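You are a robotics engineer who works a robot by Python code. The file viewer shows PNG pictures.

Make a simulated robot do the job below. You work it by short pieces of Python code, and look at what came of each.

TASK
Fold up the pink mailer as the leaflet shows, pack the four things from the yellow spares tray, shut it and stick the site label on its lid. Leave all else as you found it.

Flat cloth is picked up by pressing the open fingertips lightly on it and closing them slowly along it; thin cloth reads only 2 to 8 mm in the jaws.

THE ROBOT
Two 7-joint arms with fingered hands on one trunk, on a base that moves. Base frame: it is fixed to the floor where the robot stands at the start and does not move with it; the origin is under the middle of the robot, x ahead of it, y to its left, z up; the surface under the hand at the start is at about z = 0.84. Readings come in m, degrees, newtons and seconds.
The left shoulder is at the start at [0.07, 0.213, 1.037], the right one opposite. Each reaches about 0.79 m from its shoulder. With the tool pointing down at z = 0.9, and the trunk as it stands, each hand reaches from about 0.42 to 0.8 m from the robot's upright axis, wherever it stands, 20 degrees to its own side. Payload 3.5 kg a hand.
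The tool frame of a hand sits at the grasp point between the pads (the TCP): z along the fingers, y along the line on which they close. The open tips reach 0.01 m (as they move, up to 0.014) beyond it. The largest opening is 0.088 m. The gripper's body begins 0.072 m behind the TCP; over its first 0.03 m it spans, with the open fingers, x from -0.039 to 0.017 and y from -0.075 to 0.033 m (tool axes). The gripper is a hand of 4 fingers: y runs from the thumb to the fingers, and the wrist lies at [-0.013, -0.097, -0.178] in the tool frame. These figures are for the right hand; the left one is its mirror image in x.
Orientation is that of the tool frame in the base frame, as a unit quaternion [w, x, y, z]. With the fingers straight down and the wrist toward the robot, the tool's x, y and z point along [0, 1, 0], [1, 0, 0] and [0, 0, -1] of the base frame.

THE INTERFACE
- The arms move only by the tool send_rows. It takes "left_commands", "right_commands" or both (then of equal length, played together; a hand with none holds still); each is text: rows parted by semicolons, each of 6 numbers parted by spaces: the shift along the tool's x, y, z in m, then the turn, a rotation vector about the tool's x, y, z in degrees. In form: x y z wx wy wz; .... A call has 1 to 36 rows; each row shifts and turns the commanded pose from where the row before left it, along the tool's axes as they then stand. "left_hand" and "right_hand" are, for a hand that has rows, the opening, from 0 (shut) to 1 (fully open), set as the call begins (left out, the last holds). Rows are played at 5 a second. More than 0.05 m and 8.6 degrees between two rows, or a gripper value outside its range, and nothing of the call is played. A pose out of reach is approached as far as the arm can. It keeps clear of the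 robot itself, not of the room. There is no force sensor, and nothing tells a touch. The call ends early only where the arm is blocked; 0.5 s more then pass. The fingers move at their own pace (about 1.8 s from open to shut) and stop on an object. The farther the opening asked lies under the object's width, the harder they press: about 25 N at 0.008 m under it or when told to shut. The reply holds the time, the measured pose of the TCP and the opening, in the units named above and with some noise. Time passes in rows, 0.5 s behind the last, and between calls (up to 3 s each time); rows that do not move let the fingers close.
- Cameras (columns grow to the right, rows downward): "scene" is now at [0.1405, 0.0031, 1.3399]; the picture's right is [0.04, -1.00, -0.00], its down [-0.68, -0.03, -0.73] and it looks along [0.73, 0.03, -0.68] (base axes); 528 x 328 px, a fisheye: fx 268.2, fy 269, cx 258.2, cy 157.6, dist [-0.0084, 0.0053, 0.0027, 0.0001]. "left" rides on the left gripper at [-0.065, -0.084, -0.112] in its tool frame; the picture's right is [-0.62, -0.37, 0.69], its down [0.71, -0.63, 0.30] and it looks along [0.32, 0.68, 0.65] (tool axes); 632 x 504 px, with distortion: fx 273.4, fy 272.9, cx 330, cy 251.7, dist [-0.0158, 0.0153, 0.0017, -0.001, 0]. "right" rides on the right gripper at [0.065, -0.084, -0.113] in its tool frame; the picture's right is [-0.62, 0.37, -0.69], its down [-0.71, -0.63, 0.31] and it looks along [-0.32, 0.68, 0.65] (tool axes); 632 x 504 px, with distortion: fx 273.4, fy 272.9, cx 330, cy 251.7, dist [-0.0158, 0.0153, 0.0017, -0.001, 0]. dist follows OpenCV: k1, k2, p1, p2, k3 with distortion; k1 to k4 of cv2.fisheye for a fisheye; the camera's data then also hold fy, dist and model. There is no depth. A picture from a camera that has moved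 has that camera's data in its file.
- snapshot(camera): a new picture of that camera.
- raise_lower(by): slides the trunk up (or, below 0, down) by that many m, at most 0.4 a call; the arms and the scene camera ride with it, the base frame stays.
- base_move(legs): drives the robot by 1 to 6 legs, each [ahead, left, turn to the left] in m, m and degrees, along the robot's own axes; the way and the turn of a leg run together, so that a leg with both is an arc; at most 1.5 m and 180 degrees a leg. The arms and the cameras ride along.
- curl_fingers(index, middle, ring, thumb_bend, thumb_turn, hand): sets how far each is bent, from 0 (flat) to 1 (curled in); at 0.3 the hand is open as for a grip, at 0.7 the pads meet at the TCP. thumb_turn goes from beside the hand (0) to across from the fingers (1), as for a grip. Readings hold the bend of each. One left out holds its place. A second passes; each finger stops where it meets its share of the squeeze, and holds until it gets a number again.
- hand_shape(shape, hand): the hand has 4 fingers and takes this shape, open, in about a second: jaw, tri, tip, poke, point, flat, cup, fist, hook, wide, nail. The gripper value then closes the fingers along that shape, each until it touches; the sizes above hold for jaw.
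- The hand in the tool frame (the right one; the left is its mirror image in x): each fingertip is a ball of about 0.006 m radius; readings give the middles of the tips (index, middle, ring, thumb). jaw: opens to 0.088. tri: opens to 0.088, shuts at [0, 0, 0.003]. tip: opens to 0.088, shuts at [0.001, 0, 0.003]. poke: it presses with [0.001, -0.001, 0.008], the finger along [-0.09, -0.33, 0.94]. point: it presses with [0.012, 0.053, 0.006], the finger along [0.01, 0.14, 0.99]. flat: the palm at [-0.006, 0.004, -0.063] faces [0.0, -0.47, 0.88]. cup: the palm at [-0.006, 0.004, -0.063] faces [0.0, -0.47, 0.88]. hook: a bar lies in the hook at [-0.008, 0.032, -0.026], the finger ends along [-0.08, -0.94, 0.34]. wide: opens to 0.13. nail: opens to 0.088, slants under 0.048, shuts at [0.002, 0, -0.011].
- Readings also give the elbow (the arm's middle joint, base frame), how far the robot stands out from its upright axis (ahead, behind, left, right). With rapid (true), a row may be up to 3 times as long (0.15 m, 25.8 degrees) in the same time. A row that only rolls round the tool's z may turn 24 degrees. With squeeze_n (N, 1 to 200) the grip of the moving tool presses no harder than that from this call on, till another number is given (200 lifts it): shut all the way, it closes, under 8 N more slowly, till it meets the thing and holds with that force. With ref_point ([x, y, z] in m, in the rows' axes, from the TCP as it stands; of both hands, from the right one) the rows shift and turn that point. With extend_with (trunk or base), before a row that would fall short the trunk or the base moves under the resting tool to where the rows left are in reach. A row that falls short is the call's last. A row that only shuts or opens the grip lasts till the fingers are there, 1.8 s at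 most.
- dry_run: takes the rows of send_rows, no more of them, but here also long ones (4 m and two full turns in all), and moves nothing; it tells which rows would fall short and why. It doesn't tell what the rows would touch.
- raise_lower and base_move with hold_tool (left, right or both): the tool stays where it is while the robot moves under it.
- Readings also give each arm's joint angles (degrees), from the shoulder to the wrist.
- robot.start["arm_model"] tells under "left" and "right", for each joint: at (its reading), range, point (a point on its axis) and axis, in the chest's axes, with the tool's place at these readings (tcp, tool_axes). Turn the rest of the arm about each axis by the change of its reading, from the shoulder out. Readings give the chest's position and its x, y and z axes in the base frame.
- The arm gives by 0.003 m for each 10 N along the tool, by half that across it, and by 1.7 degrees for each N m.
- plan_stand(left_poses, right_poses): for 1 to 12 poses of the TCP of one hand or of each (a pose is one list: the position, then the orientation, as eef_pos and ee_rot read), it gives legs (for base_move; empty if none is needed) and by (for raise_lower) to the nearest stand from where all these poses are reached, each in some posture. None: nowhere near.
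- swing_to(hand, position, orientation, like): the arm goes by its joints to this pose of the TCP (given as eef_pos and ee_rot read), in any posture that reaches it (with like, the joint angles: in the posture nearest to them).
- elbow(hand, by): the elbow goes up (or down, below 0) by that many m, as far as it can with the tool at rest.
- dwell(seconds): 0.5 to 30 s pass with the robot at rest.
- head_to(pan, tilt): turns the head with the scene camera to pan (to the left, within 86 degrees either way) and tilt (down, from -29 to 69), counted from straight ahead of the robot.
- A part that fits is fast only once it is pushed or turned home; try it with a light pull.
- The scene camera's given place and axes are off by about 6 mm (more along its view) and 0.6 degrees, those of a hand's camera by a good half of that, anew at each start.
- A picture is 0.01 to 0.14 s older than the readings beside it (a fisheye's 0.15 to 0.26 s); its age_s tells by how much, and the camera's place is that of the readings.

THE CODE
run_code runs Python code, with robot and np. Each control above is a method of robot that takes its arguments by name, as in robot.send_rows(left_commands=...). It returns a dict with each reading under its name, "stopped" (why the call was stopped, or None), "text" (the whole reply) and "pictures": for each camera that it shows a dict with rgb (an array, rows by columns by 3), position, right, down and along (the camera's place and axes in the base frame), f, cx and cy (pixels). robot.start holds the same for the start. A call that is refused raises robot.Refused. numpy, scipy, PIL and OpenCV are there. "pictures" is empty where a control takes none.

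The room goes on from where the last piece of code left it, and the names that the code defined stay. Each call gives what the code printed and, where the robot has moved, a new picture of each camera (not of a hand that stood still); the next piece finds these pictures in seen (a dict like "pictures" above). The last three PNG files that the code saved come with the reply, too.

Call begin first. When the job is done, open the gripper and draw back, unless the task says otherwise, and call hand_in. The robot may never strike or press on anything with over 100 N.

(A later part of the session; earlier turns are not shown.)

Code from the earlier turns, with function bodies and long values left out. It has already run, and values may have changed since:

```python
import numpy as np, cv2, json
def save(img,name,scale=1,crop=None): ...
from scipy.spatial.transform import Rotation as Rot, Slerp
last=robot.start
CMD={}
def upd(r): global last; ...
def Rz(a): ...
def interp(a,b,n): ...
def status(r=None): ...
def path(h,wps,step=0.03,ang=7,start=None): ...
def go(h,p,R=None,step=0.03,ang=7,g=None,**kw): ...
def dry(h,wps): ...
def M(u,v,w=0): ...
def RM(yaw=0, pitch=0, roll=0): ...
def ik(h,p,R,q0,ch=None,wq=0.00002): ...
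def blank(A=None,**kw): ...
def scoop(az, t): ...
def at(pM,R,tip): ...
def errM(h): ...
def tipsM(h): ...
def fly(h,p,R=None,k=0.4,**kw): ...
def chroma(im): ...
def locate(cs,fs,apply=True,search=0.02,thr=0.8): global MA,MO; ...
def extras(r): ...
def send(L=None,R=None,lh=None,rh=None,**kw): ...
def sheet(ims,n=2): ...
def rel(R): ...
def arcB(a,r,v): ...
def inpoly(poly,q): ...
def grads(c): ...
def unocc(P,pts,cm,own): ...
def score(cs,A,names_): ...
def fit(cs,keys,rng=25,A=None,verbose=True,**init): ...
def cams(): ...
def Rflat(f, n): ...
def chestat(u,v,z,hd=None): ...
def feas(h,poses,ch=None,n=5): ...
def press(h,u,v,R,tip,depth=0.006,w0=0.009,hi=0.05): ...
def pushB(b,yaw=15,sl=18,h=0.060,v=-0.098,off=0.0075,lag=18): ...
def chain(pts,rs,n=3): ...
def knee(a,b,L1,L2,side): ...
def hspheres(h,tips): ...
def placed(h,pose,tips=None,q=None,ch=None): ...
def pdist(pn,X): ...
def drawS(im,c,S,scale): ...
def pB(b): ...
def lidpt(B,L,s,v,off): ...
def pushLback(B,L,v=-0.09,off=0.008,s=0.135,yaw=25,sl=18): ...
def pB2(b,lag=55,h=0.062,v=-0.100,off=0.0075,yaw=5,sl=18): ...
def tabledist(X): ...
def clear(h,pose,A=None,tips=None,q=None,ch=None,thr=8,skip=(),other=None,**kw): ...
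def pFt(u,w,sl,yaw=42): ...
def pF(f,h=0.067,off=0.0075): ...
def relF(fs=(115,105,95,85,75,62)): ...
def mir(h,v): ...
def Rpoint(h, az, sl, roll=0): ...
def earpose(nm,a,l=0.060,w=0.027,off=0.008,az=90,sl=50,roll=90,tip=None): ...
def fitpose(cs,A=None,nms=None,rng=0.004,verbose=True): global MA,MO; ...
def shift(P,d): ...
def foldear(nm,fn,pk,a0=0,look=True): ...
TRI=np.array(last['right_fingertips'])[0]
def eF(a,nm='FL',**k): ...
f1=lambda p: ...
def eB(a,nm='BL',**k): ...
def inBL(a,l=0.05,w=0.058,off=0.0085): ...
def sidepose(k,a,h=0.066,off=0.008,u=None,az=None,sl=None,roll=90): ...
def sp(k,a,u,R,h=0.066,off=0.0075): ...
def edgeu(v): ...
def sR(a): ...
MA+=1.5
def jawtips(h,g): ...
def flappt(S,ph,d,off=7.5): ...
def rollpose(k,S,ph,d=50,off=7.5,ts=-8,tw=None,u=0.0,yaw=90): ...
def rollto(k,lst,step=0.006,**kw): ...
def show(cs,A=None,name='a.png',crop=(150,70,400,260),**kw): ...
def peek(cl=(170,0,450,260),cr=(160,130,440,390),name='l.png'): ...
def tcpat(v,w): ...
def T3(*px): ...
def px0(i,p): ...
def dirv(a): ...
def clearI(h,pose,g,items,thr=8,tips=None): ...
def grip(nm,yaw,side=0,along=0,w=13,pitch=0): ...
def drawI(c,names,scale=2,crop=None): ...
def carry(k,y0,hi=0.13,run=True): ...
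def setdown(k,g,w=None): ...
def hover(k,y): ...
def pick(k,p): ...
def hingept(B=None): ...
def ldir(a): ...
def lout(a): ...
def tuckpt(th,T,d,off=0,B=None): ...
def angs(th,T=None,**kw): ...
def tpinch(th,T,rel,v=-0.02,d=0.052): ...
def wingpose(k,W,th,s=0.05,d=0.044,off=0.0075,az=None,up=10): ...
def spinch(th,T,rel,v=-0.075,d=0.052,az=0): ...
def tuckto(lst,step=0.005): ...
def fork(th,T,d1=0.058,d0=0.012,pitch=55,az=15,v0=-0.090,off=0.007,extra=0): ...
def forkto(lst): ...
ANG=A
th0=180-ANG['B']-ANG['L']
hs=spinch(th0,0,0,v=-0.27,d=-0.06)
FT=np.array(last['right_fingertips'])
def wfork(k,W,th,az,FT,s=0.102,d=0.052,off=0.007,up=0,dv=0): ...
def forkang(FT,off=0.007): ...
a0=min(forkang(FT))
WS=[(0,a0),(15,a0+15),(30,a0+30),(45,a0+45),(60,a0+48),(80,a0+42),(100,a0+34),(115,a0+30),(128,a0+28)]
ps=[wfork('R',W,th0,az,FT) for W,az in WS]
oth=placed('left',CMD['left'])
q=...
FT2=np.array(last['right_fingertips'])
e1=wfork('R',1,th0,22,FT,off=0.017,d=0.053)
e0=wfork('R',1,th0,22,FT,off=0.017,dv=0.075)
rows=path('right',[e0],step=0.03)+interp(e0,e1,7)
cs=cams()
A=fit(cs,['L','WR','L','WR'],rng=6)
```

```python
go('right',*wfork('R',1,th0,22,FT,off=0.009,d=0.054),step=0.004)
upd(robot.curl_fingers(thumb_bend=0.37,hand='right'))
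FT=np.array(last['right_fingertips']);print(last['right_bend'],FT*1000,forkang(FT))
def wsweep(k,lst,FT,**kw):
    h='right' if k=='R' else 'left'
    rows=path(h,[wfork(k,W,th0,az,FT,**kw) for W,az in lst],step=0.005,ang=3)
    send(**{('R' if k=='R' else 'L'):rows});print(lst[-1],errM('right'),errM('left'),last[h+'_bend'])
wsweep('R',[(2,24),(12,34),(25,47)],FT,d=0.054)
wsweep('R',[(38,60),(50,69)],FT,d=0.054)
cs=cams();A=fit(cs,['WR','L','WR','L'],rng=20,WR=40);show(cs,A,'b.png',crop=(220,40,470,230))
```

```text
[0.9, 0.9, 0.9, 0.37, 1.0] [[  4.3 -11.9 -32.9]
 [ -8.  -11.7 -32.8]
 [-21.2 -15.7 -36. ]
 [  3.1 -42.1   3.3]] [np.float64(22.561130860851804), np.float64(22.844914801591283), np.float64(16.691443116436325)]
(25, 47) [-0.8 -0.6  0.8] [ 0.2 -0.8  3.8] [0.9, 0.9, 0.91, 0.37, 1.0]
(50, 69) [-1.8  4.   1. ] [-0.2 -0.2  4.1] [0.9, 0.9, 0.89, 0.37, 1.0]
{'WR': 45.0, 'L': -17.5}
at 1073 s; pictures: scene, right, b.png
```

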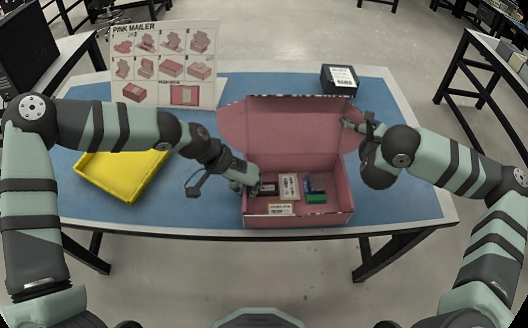

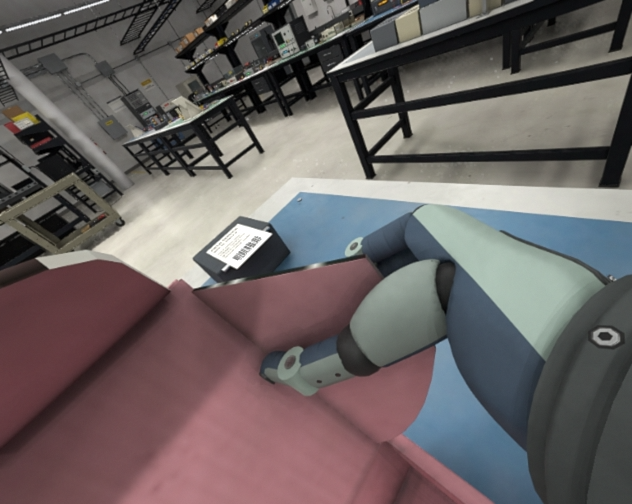

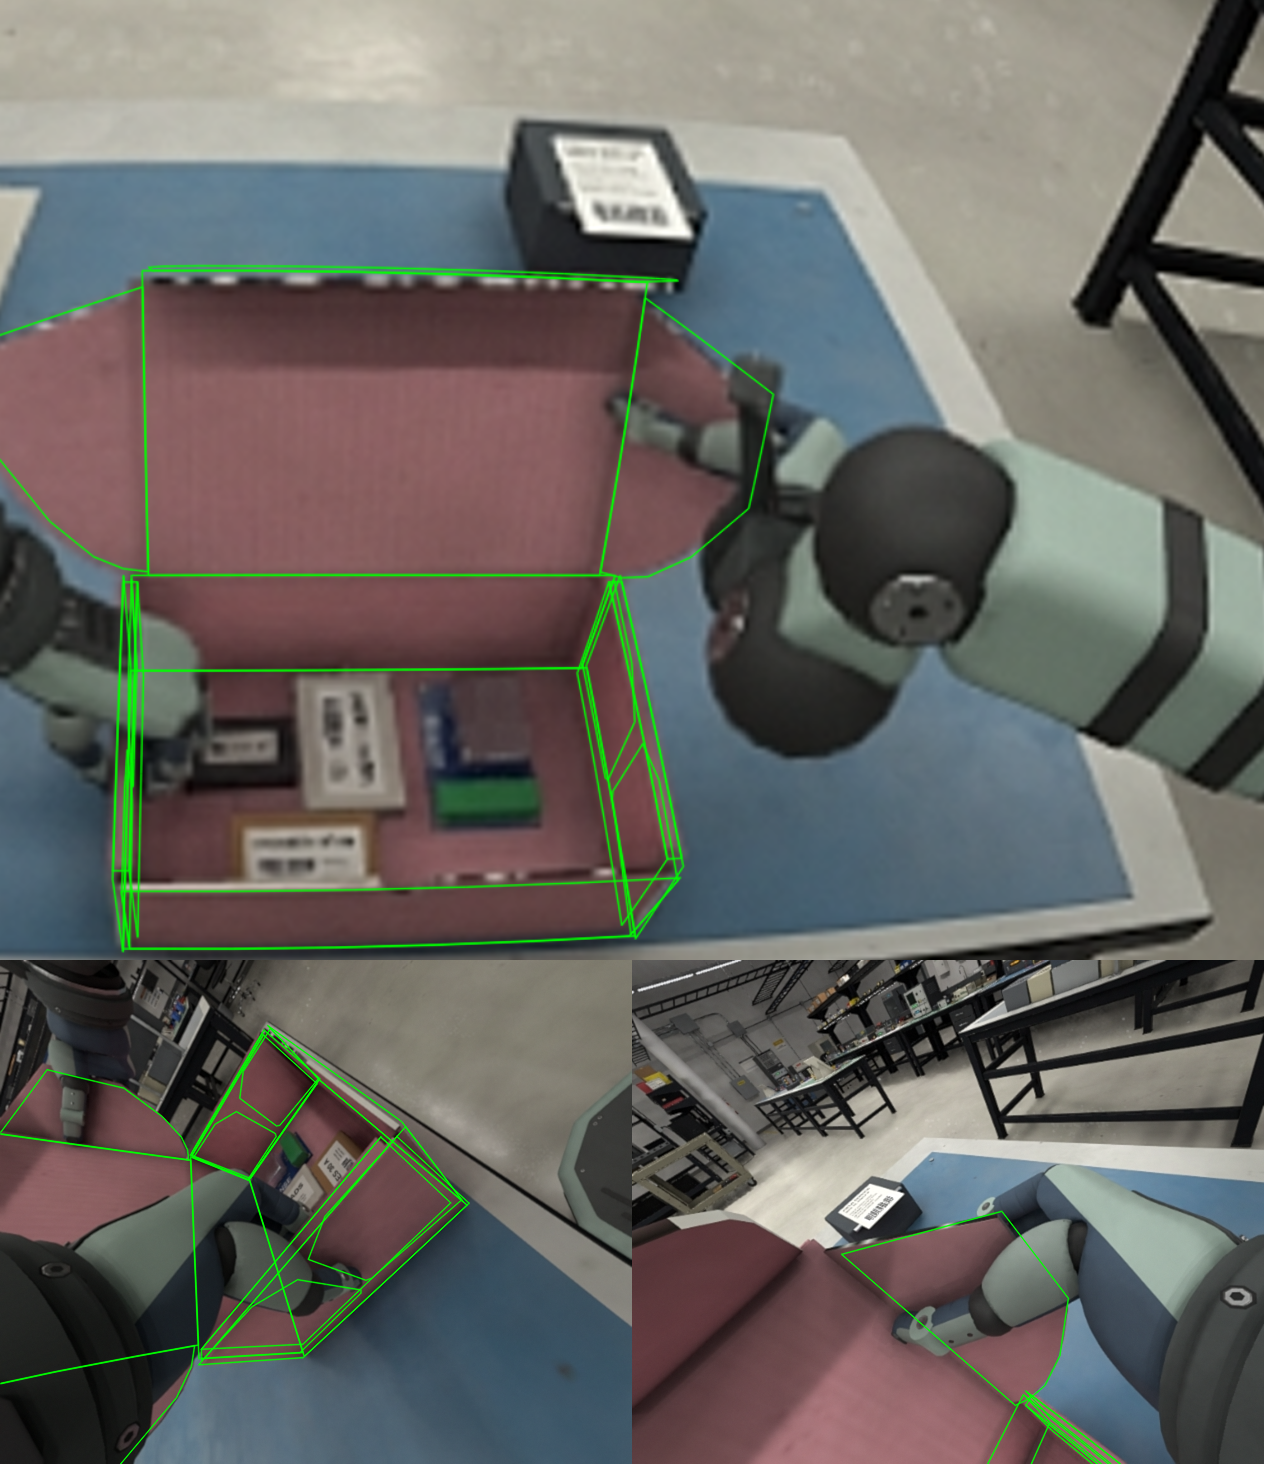

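```python
wsweep('R',[(38,58),(25,45),(18,38)],FT,d=0.054)
upd(robot.curl_fingers(thumb_bend=0.22,hand='right'))
go('right',*wfork('R',16,th0,36,FT,off=0.013,d=0.056),step=0.005)
go('right',*wfork('R',16,th0,36,FT,off=0.013,d=0.125),step=0.012)
fly('right',*wfork('R',10,th0,15,FT,off=0.013,d=0.16),ang=7)
upd(robot.hand_shape(shape='poke',hand='right'));upd(robot.dwell(seconds=1.5))
cs=cams();fitpose(cs,rng=0.003,nms=['F','B','SL','SR','IR','IL','base','PL','PR'])
A=fit(cs,['WR','L','T','B','WR','L','T'],rng=12,WR=18);ANG=A;show(cs,A,'b.png',crop=(220,40,470,230));print(np.array(last['right_fingertips'])*1000)
```

```text
(18, 38) [-1.5  2.5  0.2] [-0.2 -1.6  4.1] [0.9, 0.9, 0.91, 0.36, 1.0]
pose d [ 1.3 -2.5] -0.08
{'WR': 24.0, 'L': -22.0, 'T': 69.0, 'B': 89.5}
[[  2.    1.    3.3]
 [ -8.3  -2.8 -40.4]
 [-21.5  -6.3 -45.4]
 [  6.3  -3.7 -33.9]]
at 1084 s; pictures: scene, right, b.png
```

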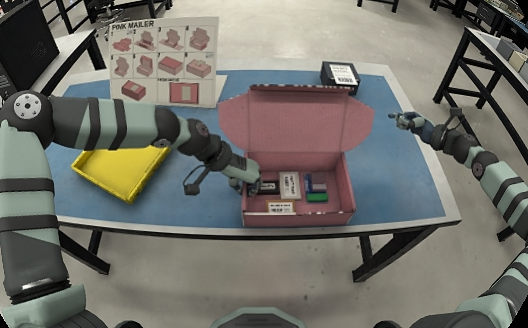

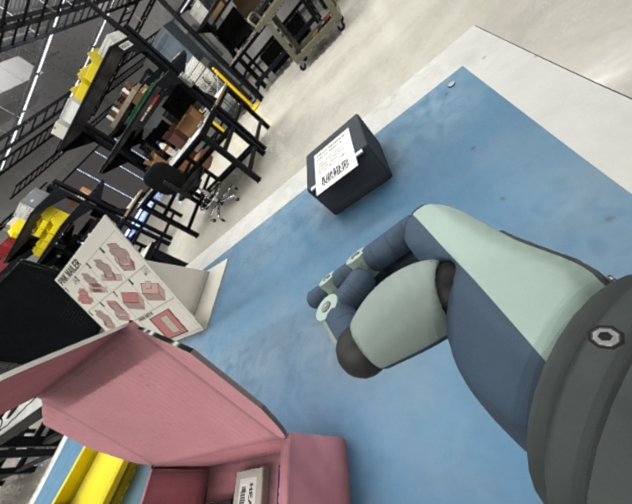

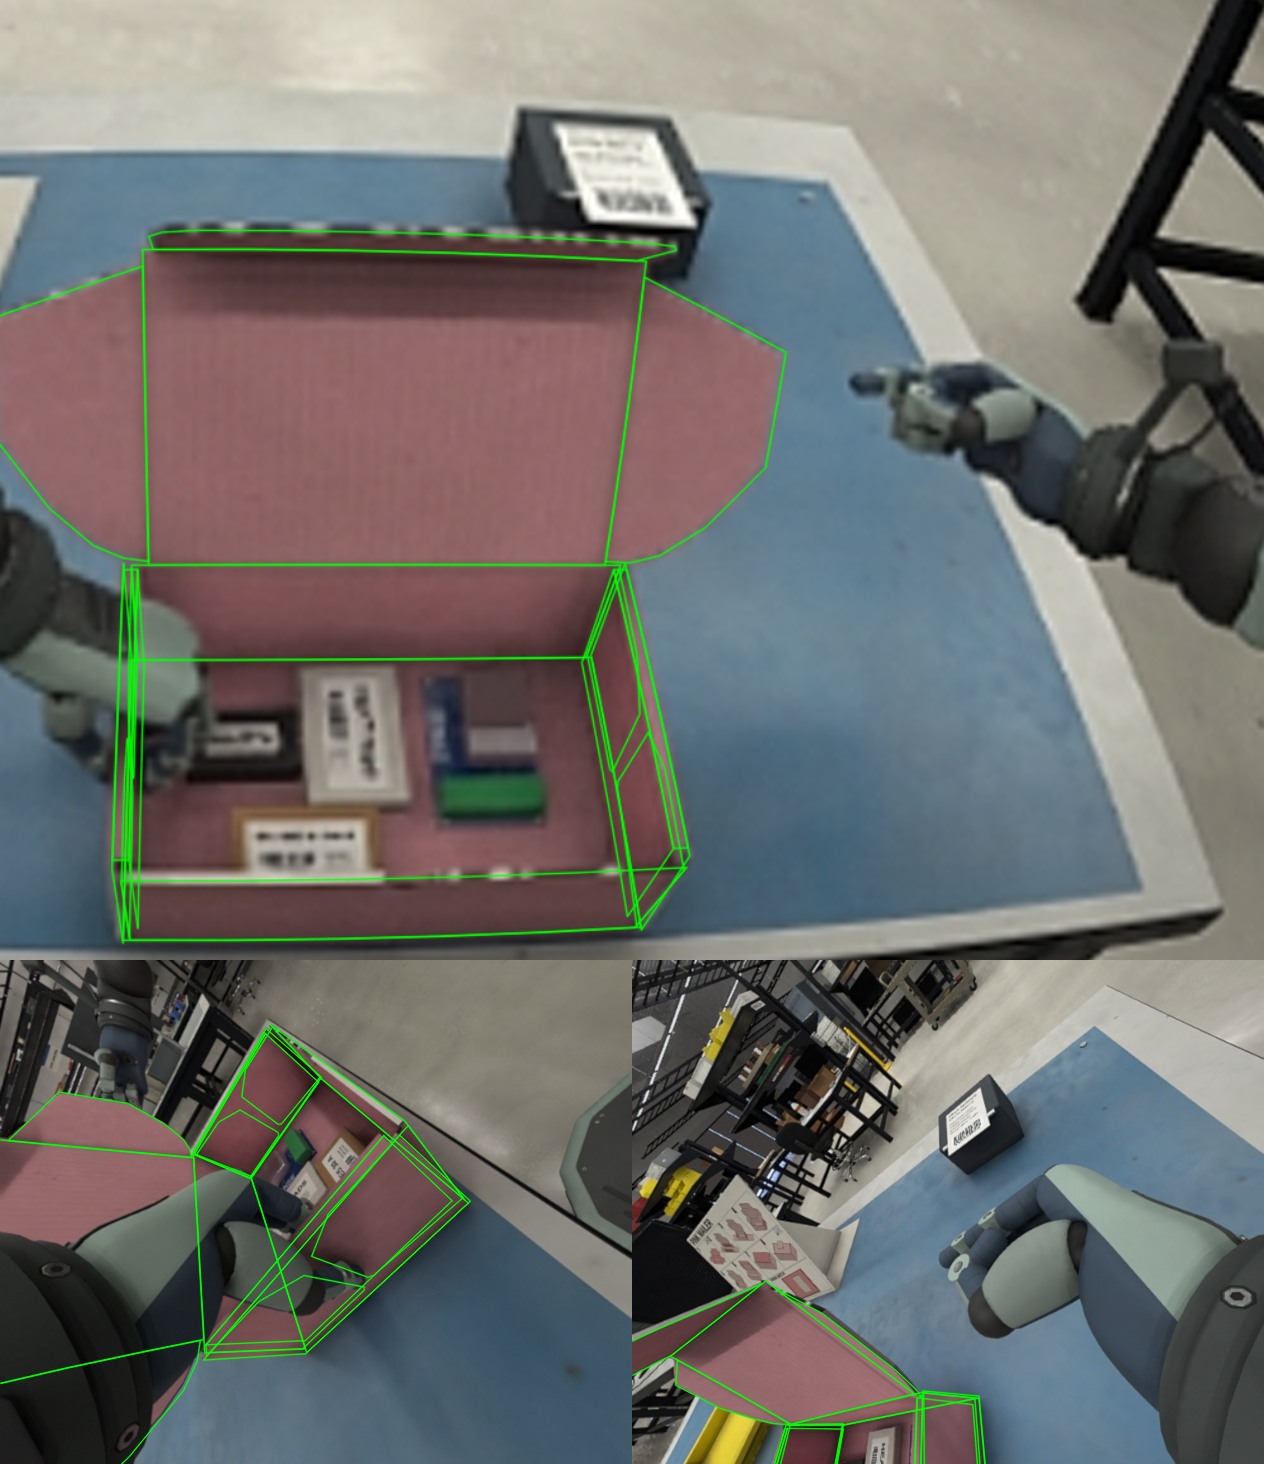

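```python
th0=180-ANG['B']-ANG['L'];PK=np.array(last['right_fingertips'])
def wp(k,W,th,d=0.052,off=0.007,s=0.066,az=None):
    if az is None: az=np.interp(W,[20,90,130],[8,15,28])
    return wfork(k,W,th,az,PK if k=='R' else PKL,s=s,d=d,off=off,up=6)
WSp=[24,40,55,70,85,100,115,128]
for W in WSp: print(W,clear('right',wp('R',W,th0),tips=PK,thr=10,WR=W))
e0=wp('R',24,th0,d=0.11,off=0.022);e1=wp('R',24,th0,d=0.052,off=0.018)
dry('right',[e0,e1]+[wp('R',W,th0) for W in WSp])
fly('right',*e0);fly('right',*e1,step=0.012)
send(R=path('right',[wp('R',W,th0) for W in (24,32,40,48,55,62,70,78,85)],step=0.005,ang=3));print(errM('right'),errM('left'))
cs=cams();A=fit(cs,['L','WR','L','WR'],rng=18,WR=82);show(cs,A,'b.png',crop=(220,40,470,230))
def contact(k,A):
    h='right' if k=='R' else 'left';(o,e1_,e2_,n),_=blank(A)['W'+k];q=tipsM(h)[0]-o;return np.round([q@e1_,abs(q@e2_),q@n],1)
print(contact('R',A))
```

```text
24 index/WR:0 thumb/WR:6
40 index/WR:0 thumb/WR:7
55 index/WR:0 thumb/WR:10
70 index/WR:0
85 index/WR:-1
100 index/WR:0
115 index/WR:0
128 index/WR:-1
every row is in reach
[0.3 0.5 0.8] [-0.5 -2.   3.6]
{'L': -17.5, 'WR': 81.5}
[48.4 71.  -4.6]
at 1090 s; pictures: scene, right, b.png
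```

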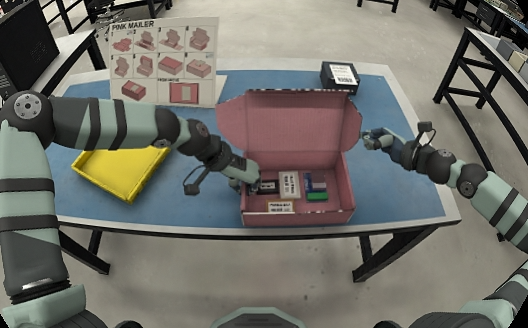

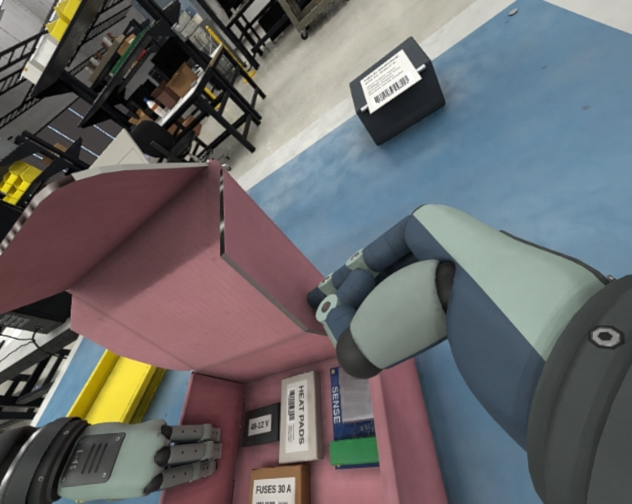

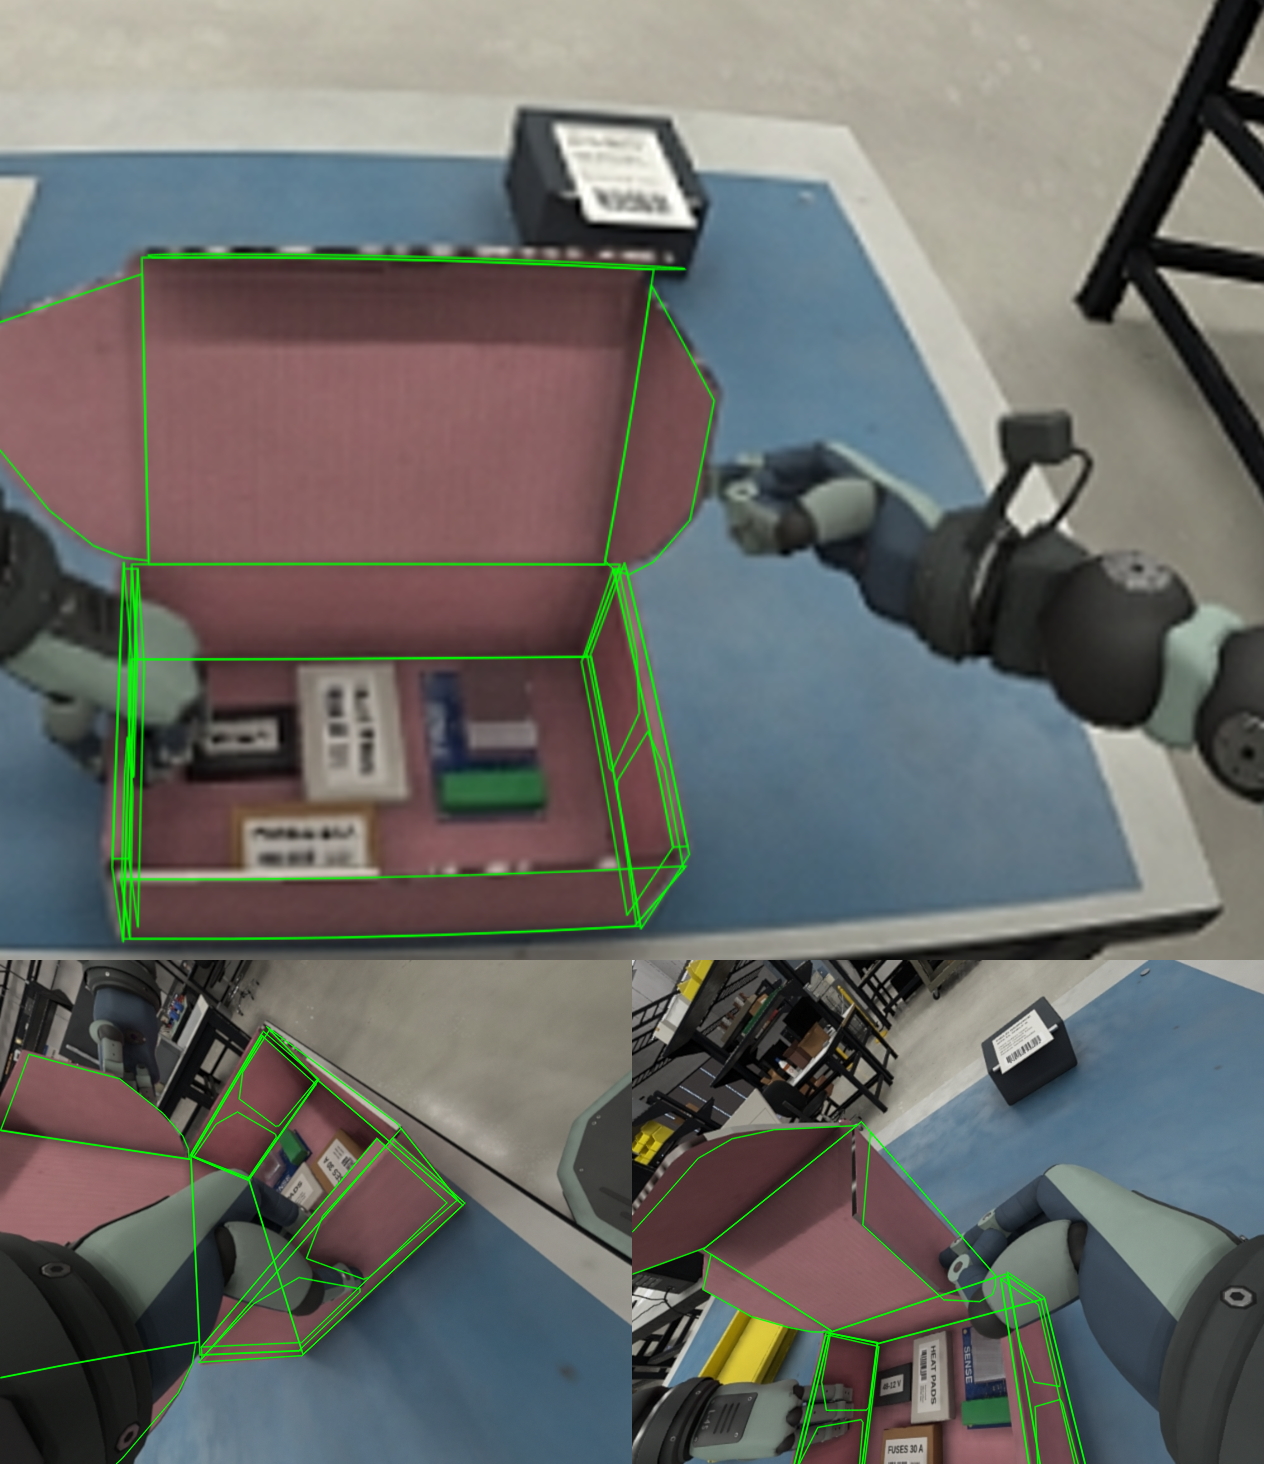

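```python
fitpose(cs,A=A,rng=0.005);A=fit(cs,['L','WR','L','WR'],rng=6,A=A);print(contact('R',A))
thw=110
send(R=path('right',[wp('R',W,thw,d=0.050) for W in (88,95,102,109,116,122)],step=0.005,ang=3));print(errM('right'),errM('left'))
cs=cams();A=fit(cs,['L','WR','L','WR'],rng=12,A=A,WR=118);print(contact('R',A));show(cs,A,'b1.png',crop=(220,40,470,230))
send(R=path('right',[wp('R',W,thw,d=0.050,off=0.009) for W in (112,100,90,80,70)]+[wp('R',70,thw,d=0.055,off=0.04)],step=0.008,ang=4))
cs=cams();fitpose(cs,A={**A,'WR':84},rng=0.003,nms=['F','B','SL','SR','IR','IL','base','PL','PR']);A=fit(cs,['WR','L','WR','L'],rng=12,A=A,WR=84);show(cs,A,'b.png',crop=(220,40,470,230))
```

```text
pose d [0.  0.4] 0.0
{'L': -17.5, 'WR': 81.0}
[48.5 71.  -4.6]
[-1.5 -0.5  0.1] [-0.6 -1.9  3.5]
{'L': -19.5, 'WR': 120.0}
[54.1 65.4 -7.1]
pose d [1.7 0.3] 0.56
{'WR': 77.5, 'L': -21.0}
at 1096 s; pictures: scene, right, b1.png, b.png
```

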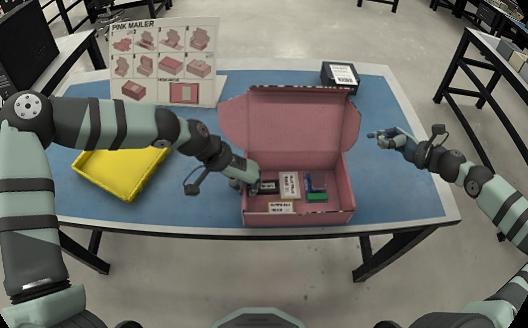

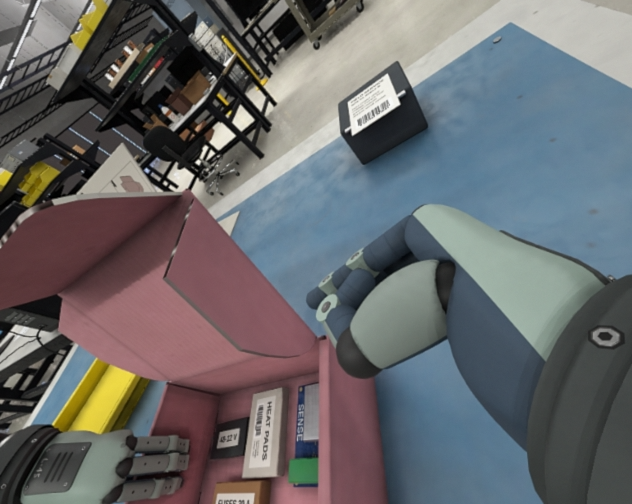

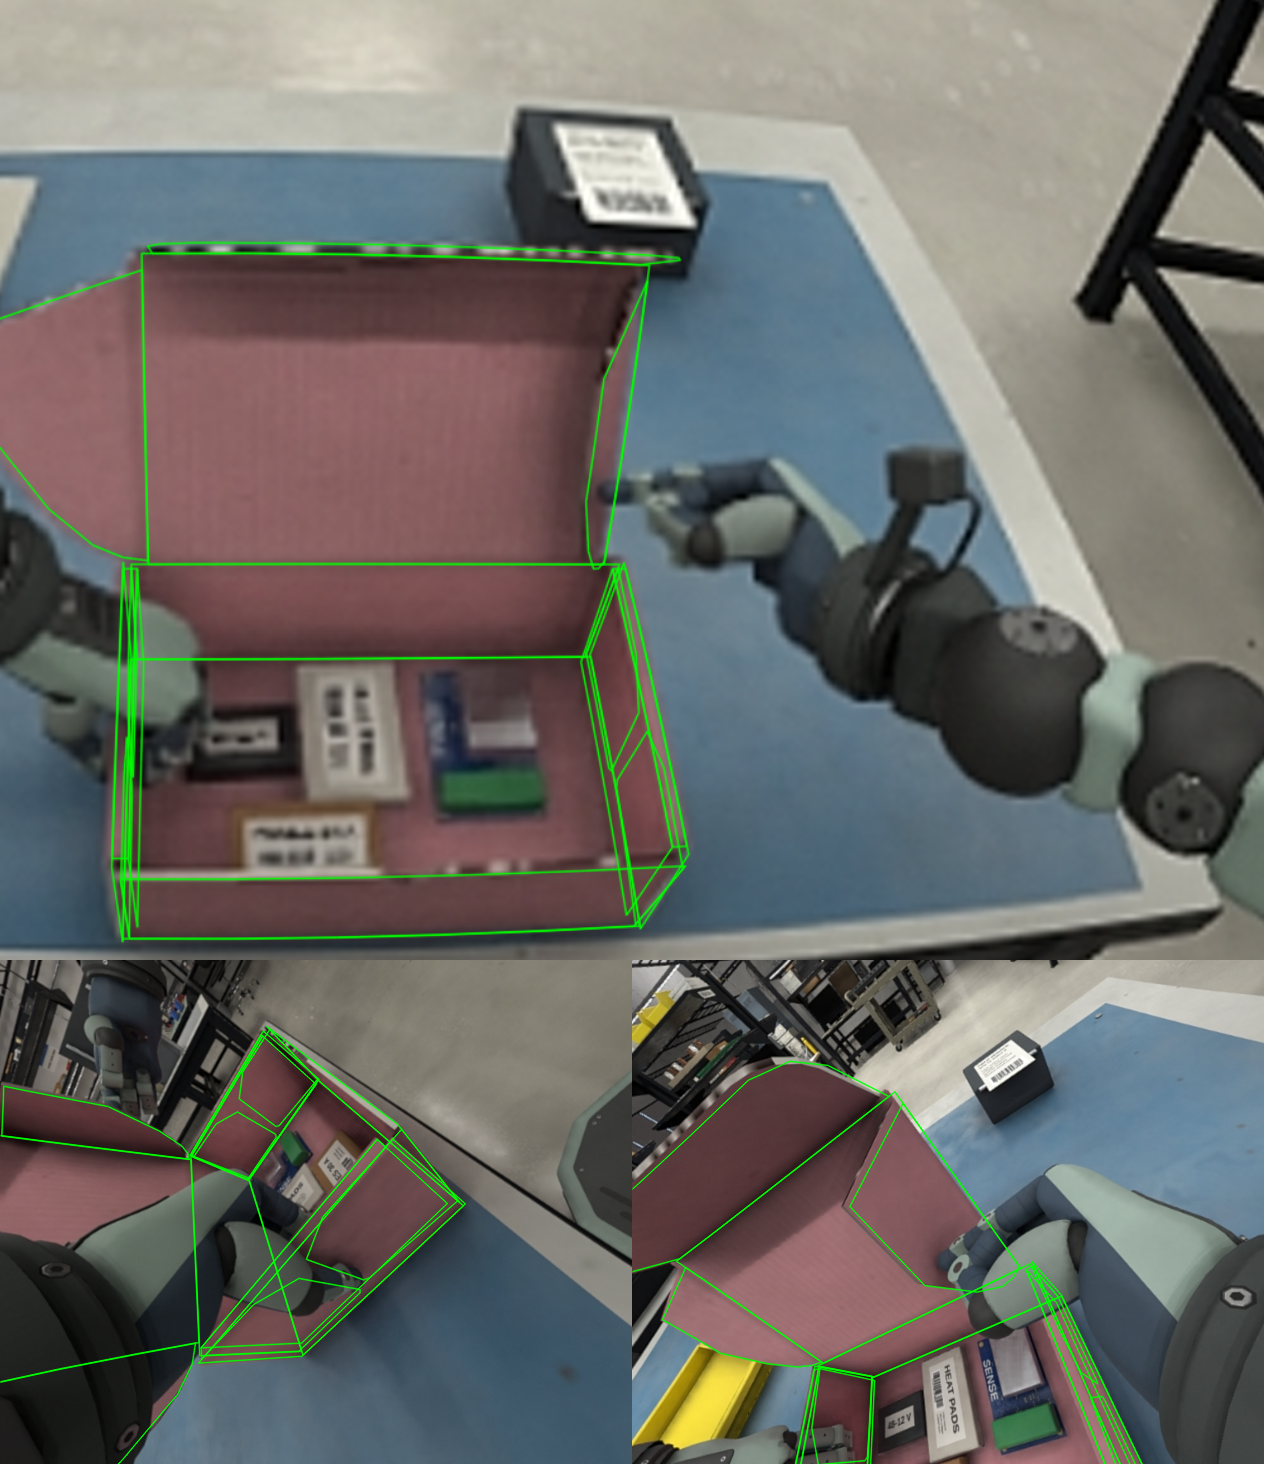

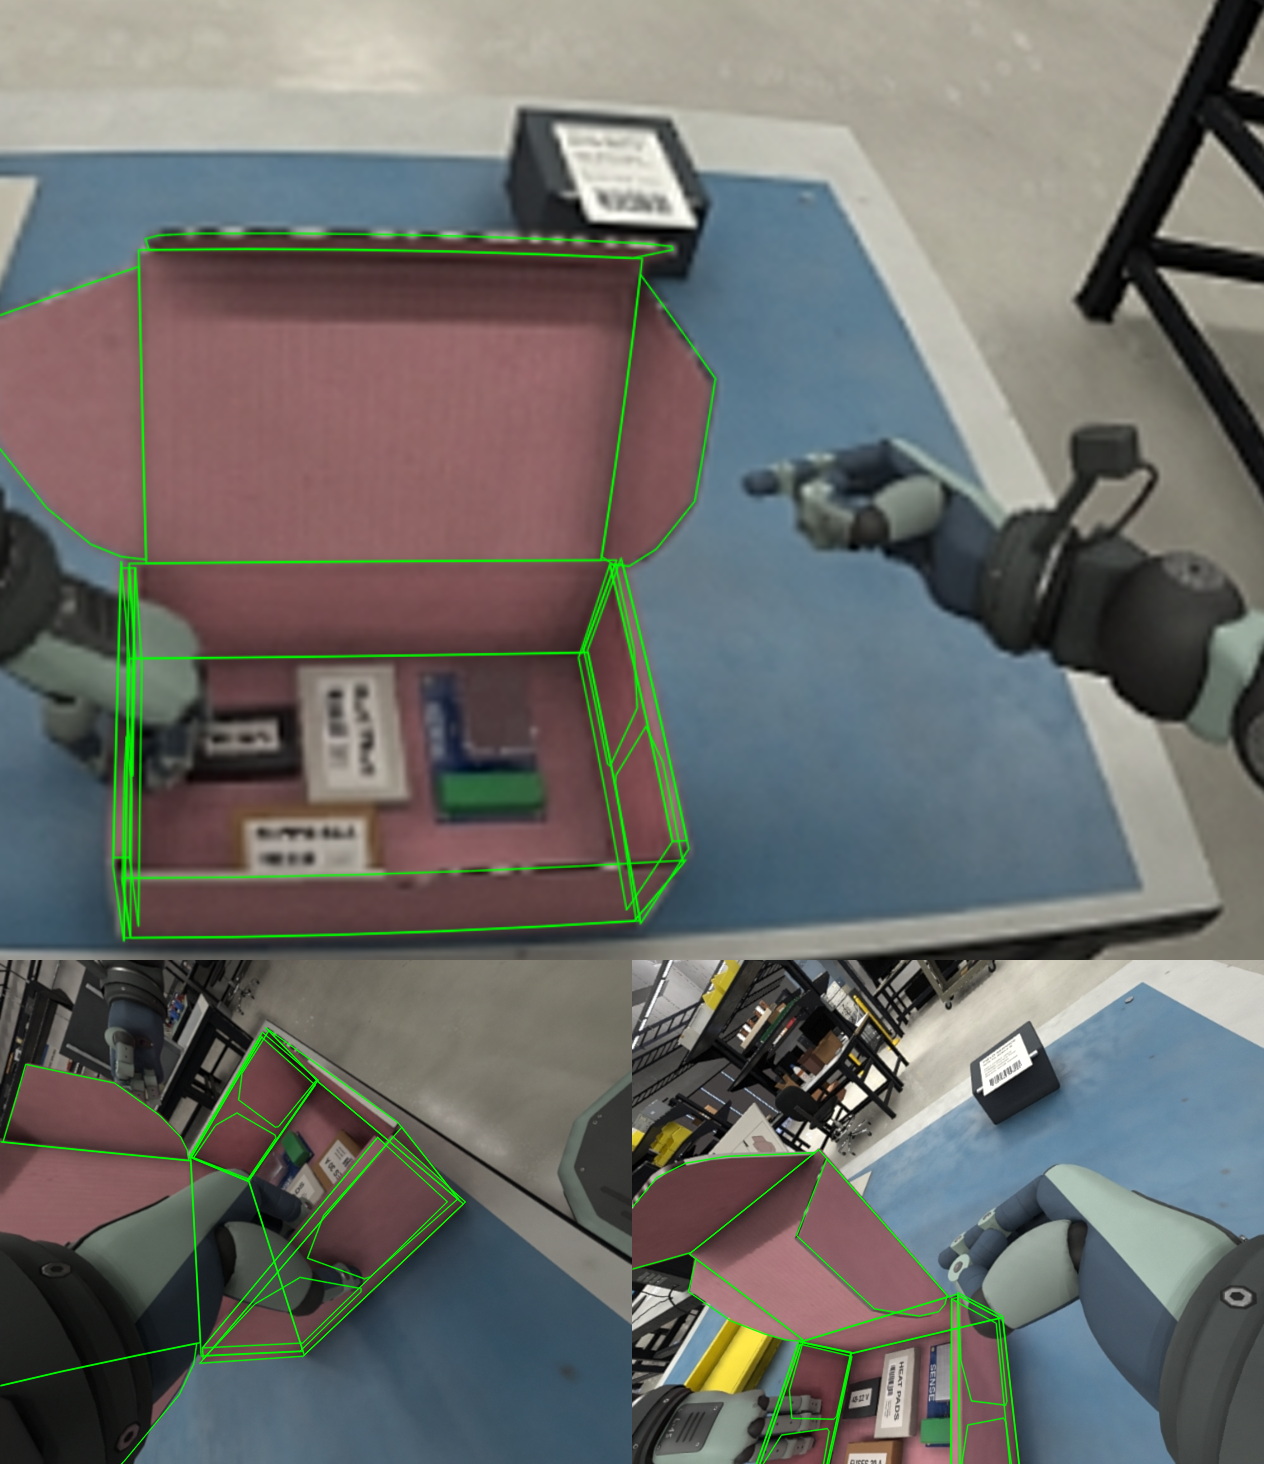

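```python
ANG=A
def wingpush(k,peak,W0,thw):
    h='right' if k=='R' else 'left';key=k
    Ws_=list(np.arange(W0,peak,7))+[peak]
    send(**{key:path(h,[wp(k,W0,thw,d=0.052,off=0.012)]+[wp(k,W,thw,d=0.050) for W in Ws_],step=0.006,ang=3)});print(errM('right'),errM('left'))
    cs=cams();A=fit(cs,['L','W'+k,'L','W'+k],rng=10,**{'W'+k:peak-2});print(contact(k,A))
    send(**{key:path(h,[wp(k,W,thw,d=0.050,off=0.009) for W in (112,100,90,80)]+[wp(k,75,thw,d=0.055,off=0.04)],step=0.008,ang=4)})
    cs=cams();fitpose(cs,A={**A,'W'+k:84},rng=0.003,nms=['F','B','SL','SR','IR','IL','base','PL','PR']);A=fit(cs,['W'+k,'L','W'+k,'L'],rng=12,A=A,**{'W'+k:84})
    return cs,A
cs,A=wingpush('R',125,78,110);show(cs,A,'b.png',crop=(220,40,470,230))
```

```text
[1.  0.2 0.6] [ 1.3 -1.4  2.8]
{'L': -22.0, 'WR': 125.5}
[53.  64.9 -9.6]
pose d [0.2 0.5] 0.48
{'WR': 87.0, 'L': -22.0}
at 1104 s; pictures: scene, right, b.png
```

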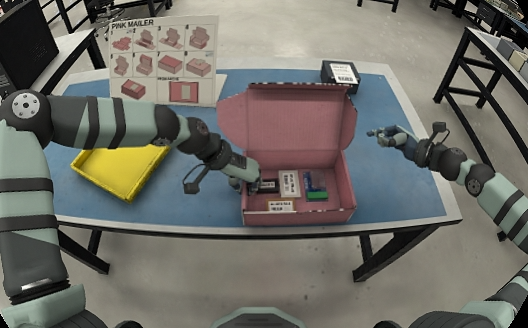

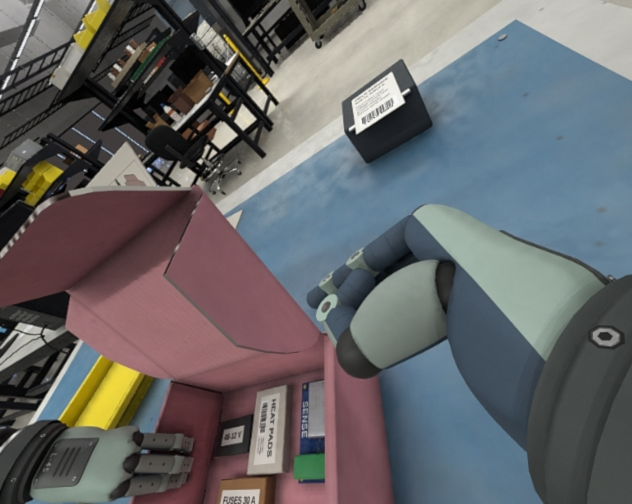

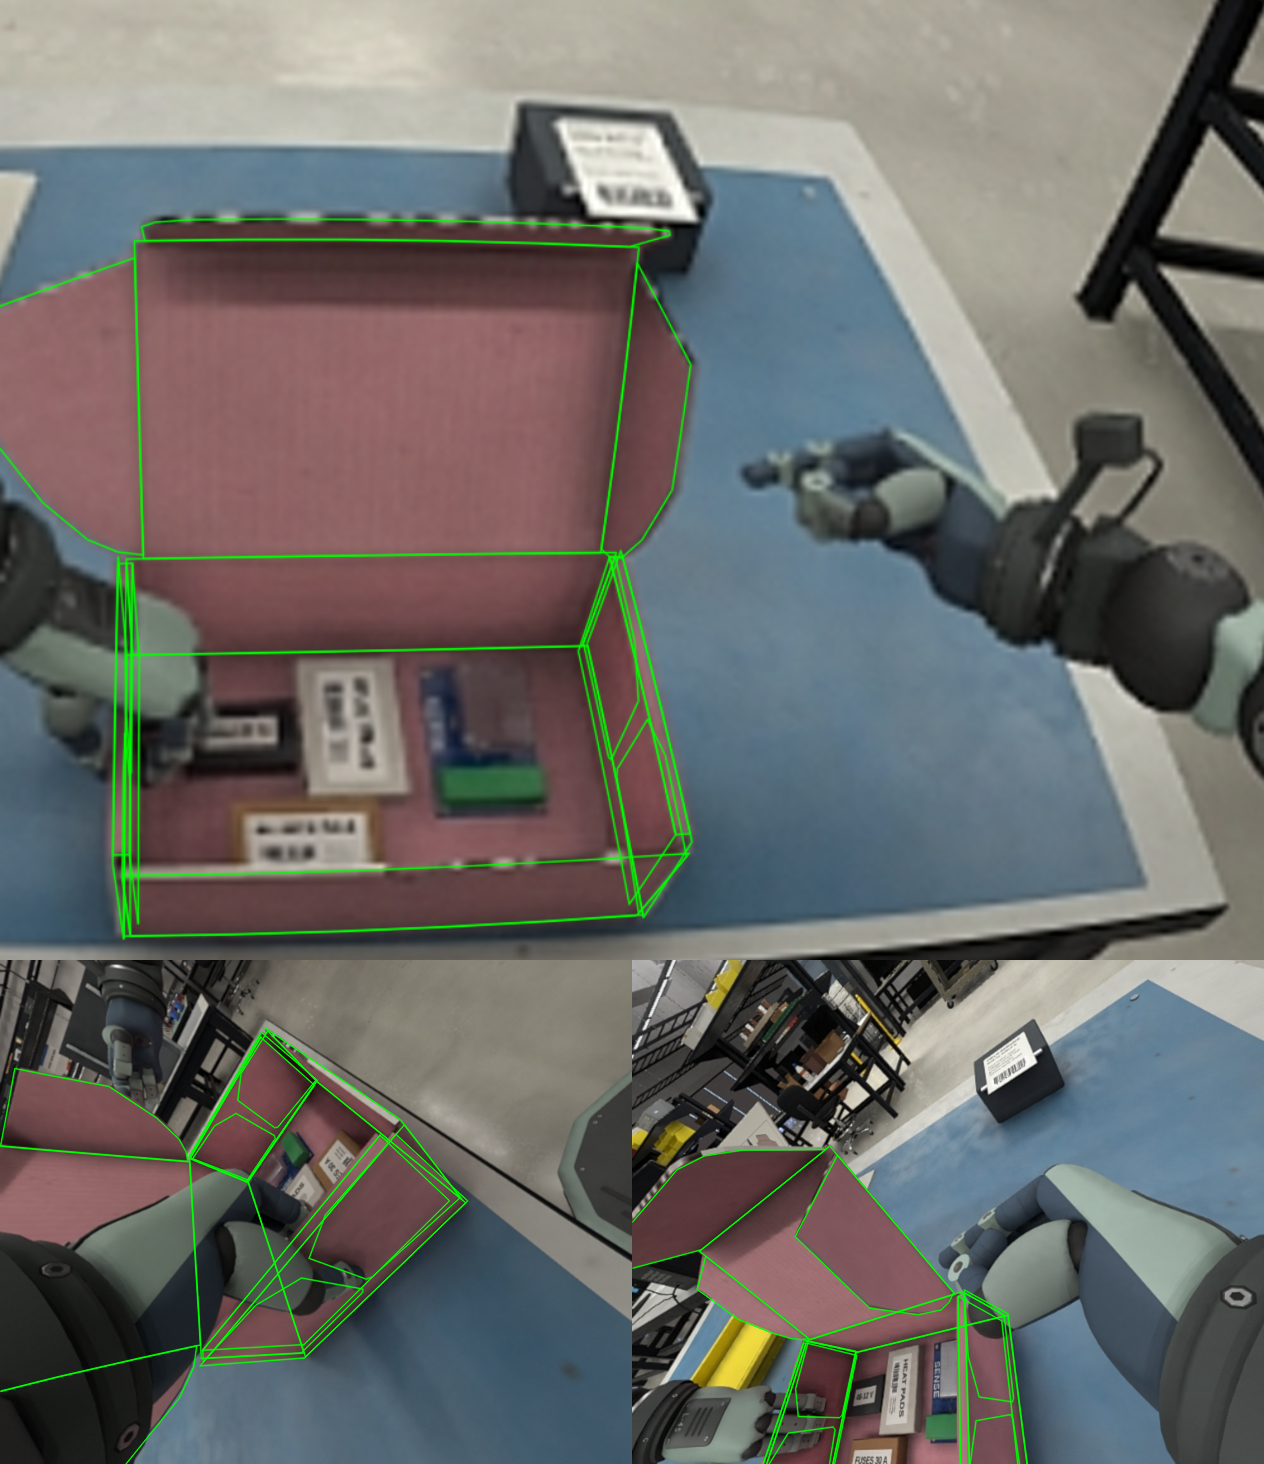

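```python
ANG=A;th0=180-ANG['B']-ANG['L']
HOLDR=RM(65,5)
FHR=at((-0.038,-0.03,0.009),HOLDR,TRI)
wps=[(M(-0.01,-0.21,0.17),RM(70,35)),at((-0.038,-0.10,0.14),HOLDR,TRI),at((-0.038,-0.03,0.12),HOLDR,TRI)]
rows=path('right',wps,step=0.03,ang=7);oth=placed('left',CMD['left'])
print([(i,x) for i,r in enumerate(rows+[FHR]) for x in [clear('right',r,thr=14,other=oth)] if x])
r=dry('right',wps+[FHR])
if 'every row' in r['text']:
    send(R=rows);press('right',-0.038,-0.03,HOLDR,TRI,depth=0.006,hi=0.08)
    go('left',*shift(CMD['left'],(0,0,0.003)),step=0.003);send(L=[CMD['left']]*3,lh=0.35)
    fly('left',*shift(CMD['left'],(0,0,0.08)),step=0.015);fly('left',*shift(CMD['left'],(0,0.14,0.03)))
    upd(robot.hand_shape(shape='poke',hand='left'));upd(robot.dwell(seconds=2.0))
status()
```

```text
[(24, 'index/base:0 index/table:3')]
every row is in reach
press right [1.8 1.  4.2] [-37.  -30.    8.4]
left pos [0.6088 0.3062 0.9905] err [-0.0003  0.0005 -0.0002] angerr 0.1 open 0.0 poke q [141.1, 42.8, 32.3, 107.8, 20.3, -43.6, -101.1]
right pos [0.5037 0.0346 0.8515] err [0.0016 0.     0.0055] angerr 0.4 open 0.0 poke q [104.1, 55.6, 56.0, 120.3, 24.6, 0.4, -96.0]
t 1122.3 base [0.1328, 0.2844, -18.2] chest [0.1341, 0.2834, 1.1324] stopped None
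at 1122 s; pictures: scene, right, left
```

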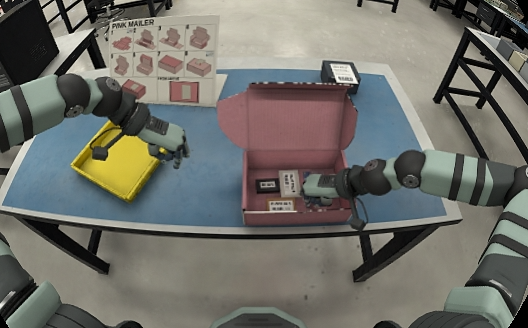

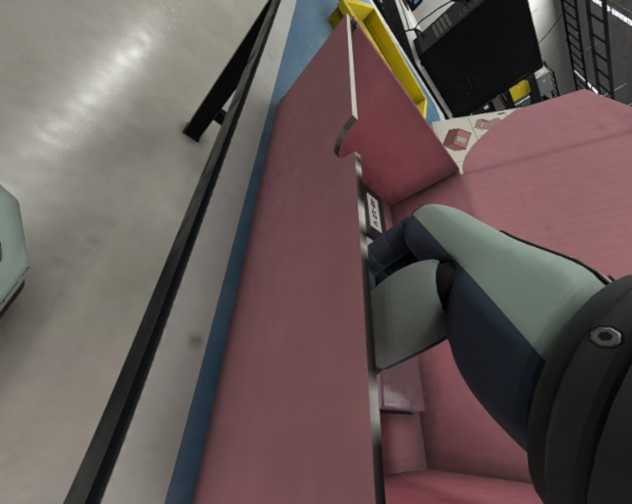

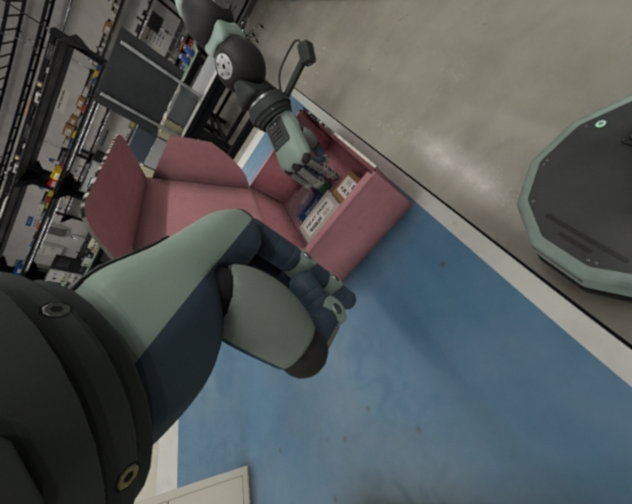

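```python
cs=cams();fitpose(cs,rng=0.003,nms=['F','B','SL','SR','IR','IL','base','PL','PR']);ANG=fit(cs,['L','WL','T','L','WL'],rng=5);th0=180-ANG['B']-ANG['L']
PKL=np.array(last['left_fingertips']);print(PKL*1000)
def wp(k,W,th,d=0.052,off=0.007,s=0.066,az=None):
    if az is None: az=np.interp(W,[0,20,90,130],[0,8,15,28])
    return wfork(k,W,th,az,PK if k=='R' else PKL,s=s,d=d,off=off,up=6)
e0=wp('L',2,th0,d=0.12,off=0.02,s=0.056);e1=wp('L',2,th0,d=0.050,off=0.018,s=0.056)
rows=path('left',[shift(e0,(-0.04,0.03,0.02)),e0],step=0.03,ang=8)+interp(e0,e1,6)
print([(i,x) for i,r in enumerate(rows) for x in [clear('left',r,thr=10)] if x])
r=dry('left',[shift(e0,(-0.04,0.03,0.02)),e0,e1]+[wp('L',W,th0) for W in WSp])
if 'every row' in r['text']:
    send(L=rows[:-7]);fly('left',*e0);fly('left',*e1,step=0.012)
    send(L=path('left',[wp('L',W,th0,d=0.050,s=0.056) for W in (2,10,18,26,34,42)],step=0.005,ang=3));print(errM('right'),errM('left'))
    cs=cams();A=fit(cs,['L','WL','L','WL'],rng=22,WL=25,L=-12);show(cs,A,'b.png',crop=(150,40,400,230));print(contact('L',A))
```

```text
pose d [-1.2  0.2] -0.24
{'L': -23.0, 'WL': 2.0, 'T': 71.0}
[[ -2.    0.    1.9]
 [  7.8  -2.7 -39.7]
 [ 20.8  -6.2 -46.4]
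 [ -5.   -2.2 -33.8]]
[(23, 'thumb/WL:9'), (24, 'thumb/WL:-1')]
every row is in reach
[1.2 1.6 2.8] [-0.1  3.7 -0.6]
{'L': -7.0, 'WL': 18.0}
[45.5 59.4 -4.4]
at 1133 s; pictures: scene, left, b.png
```

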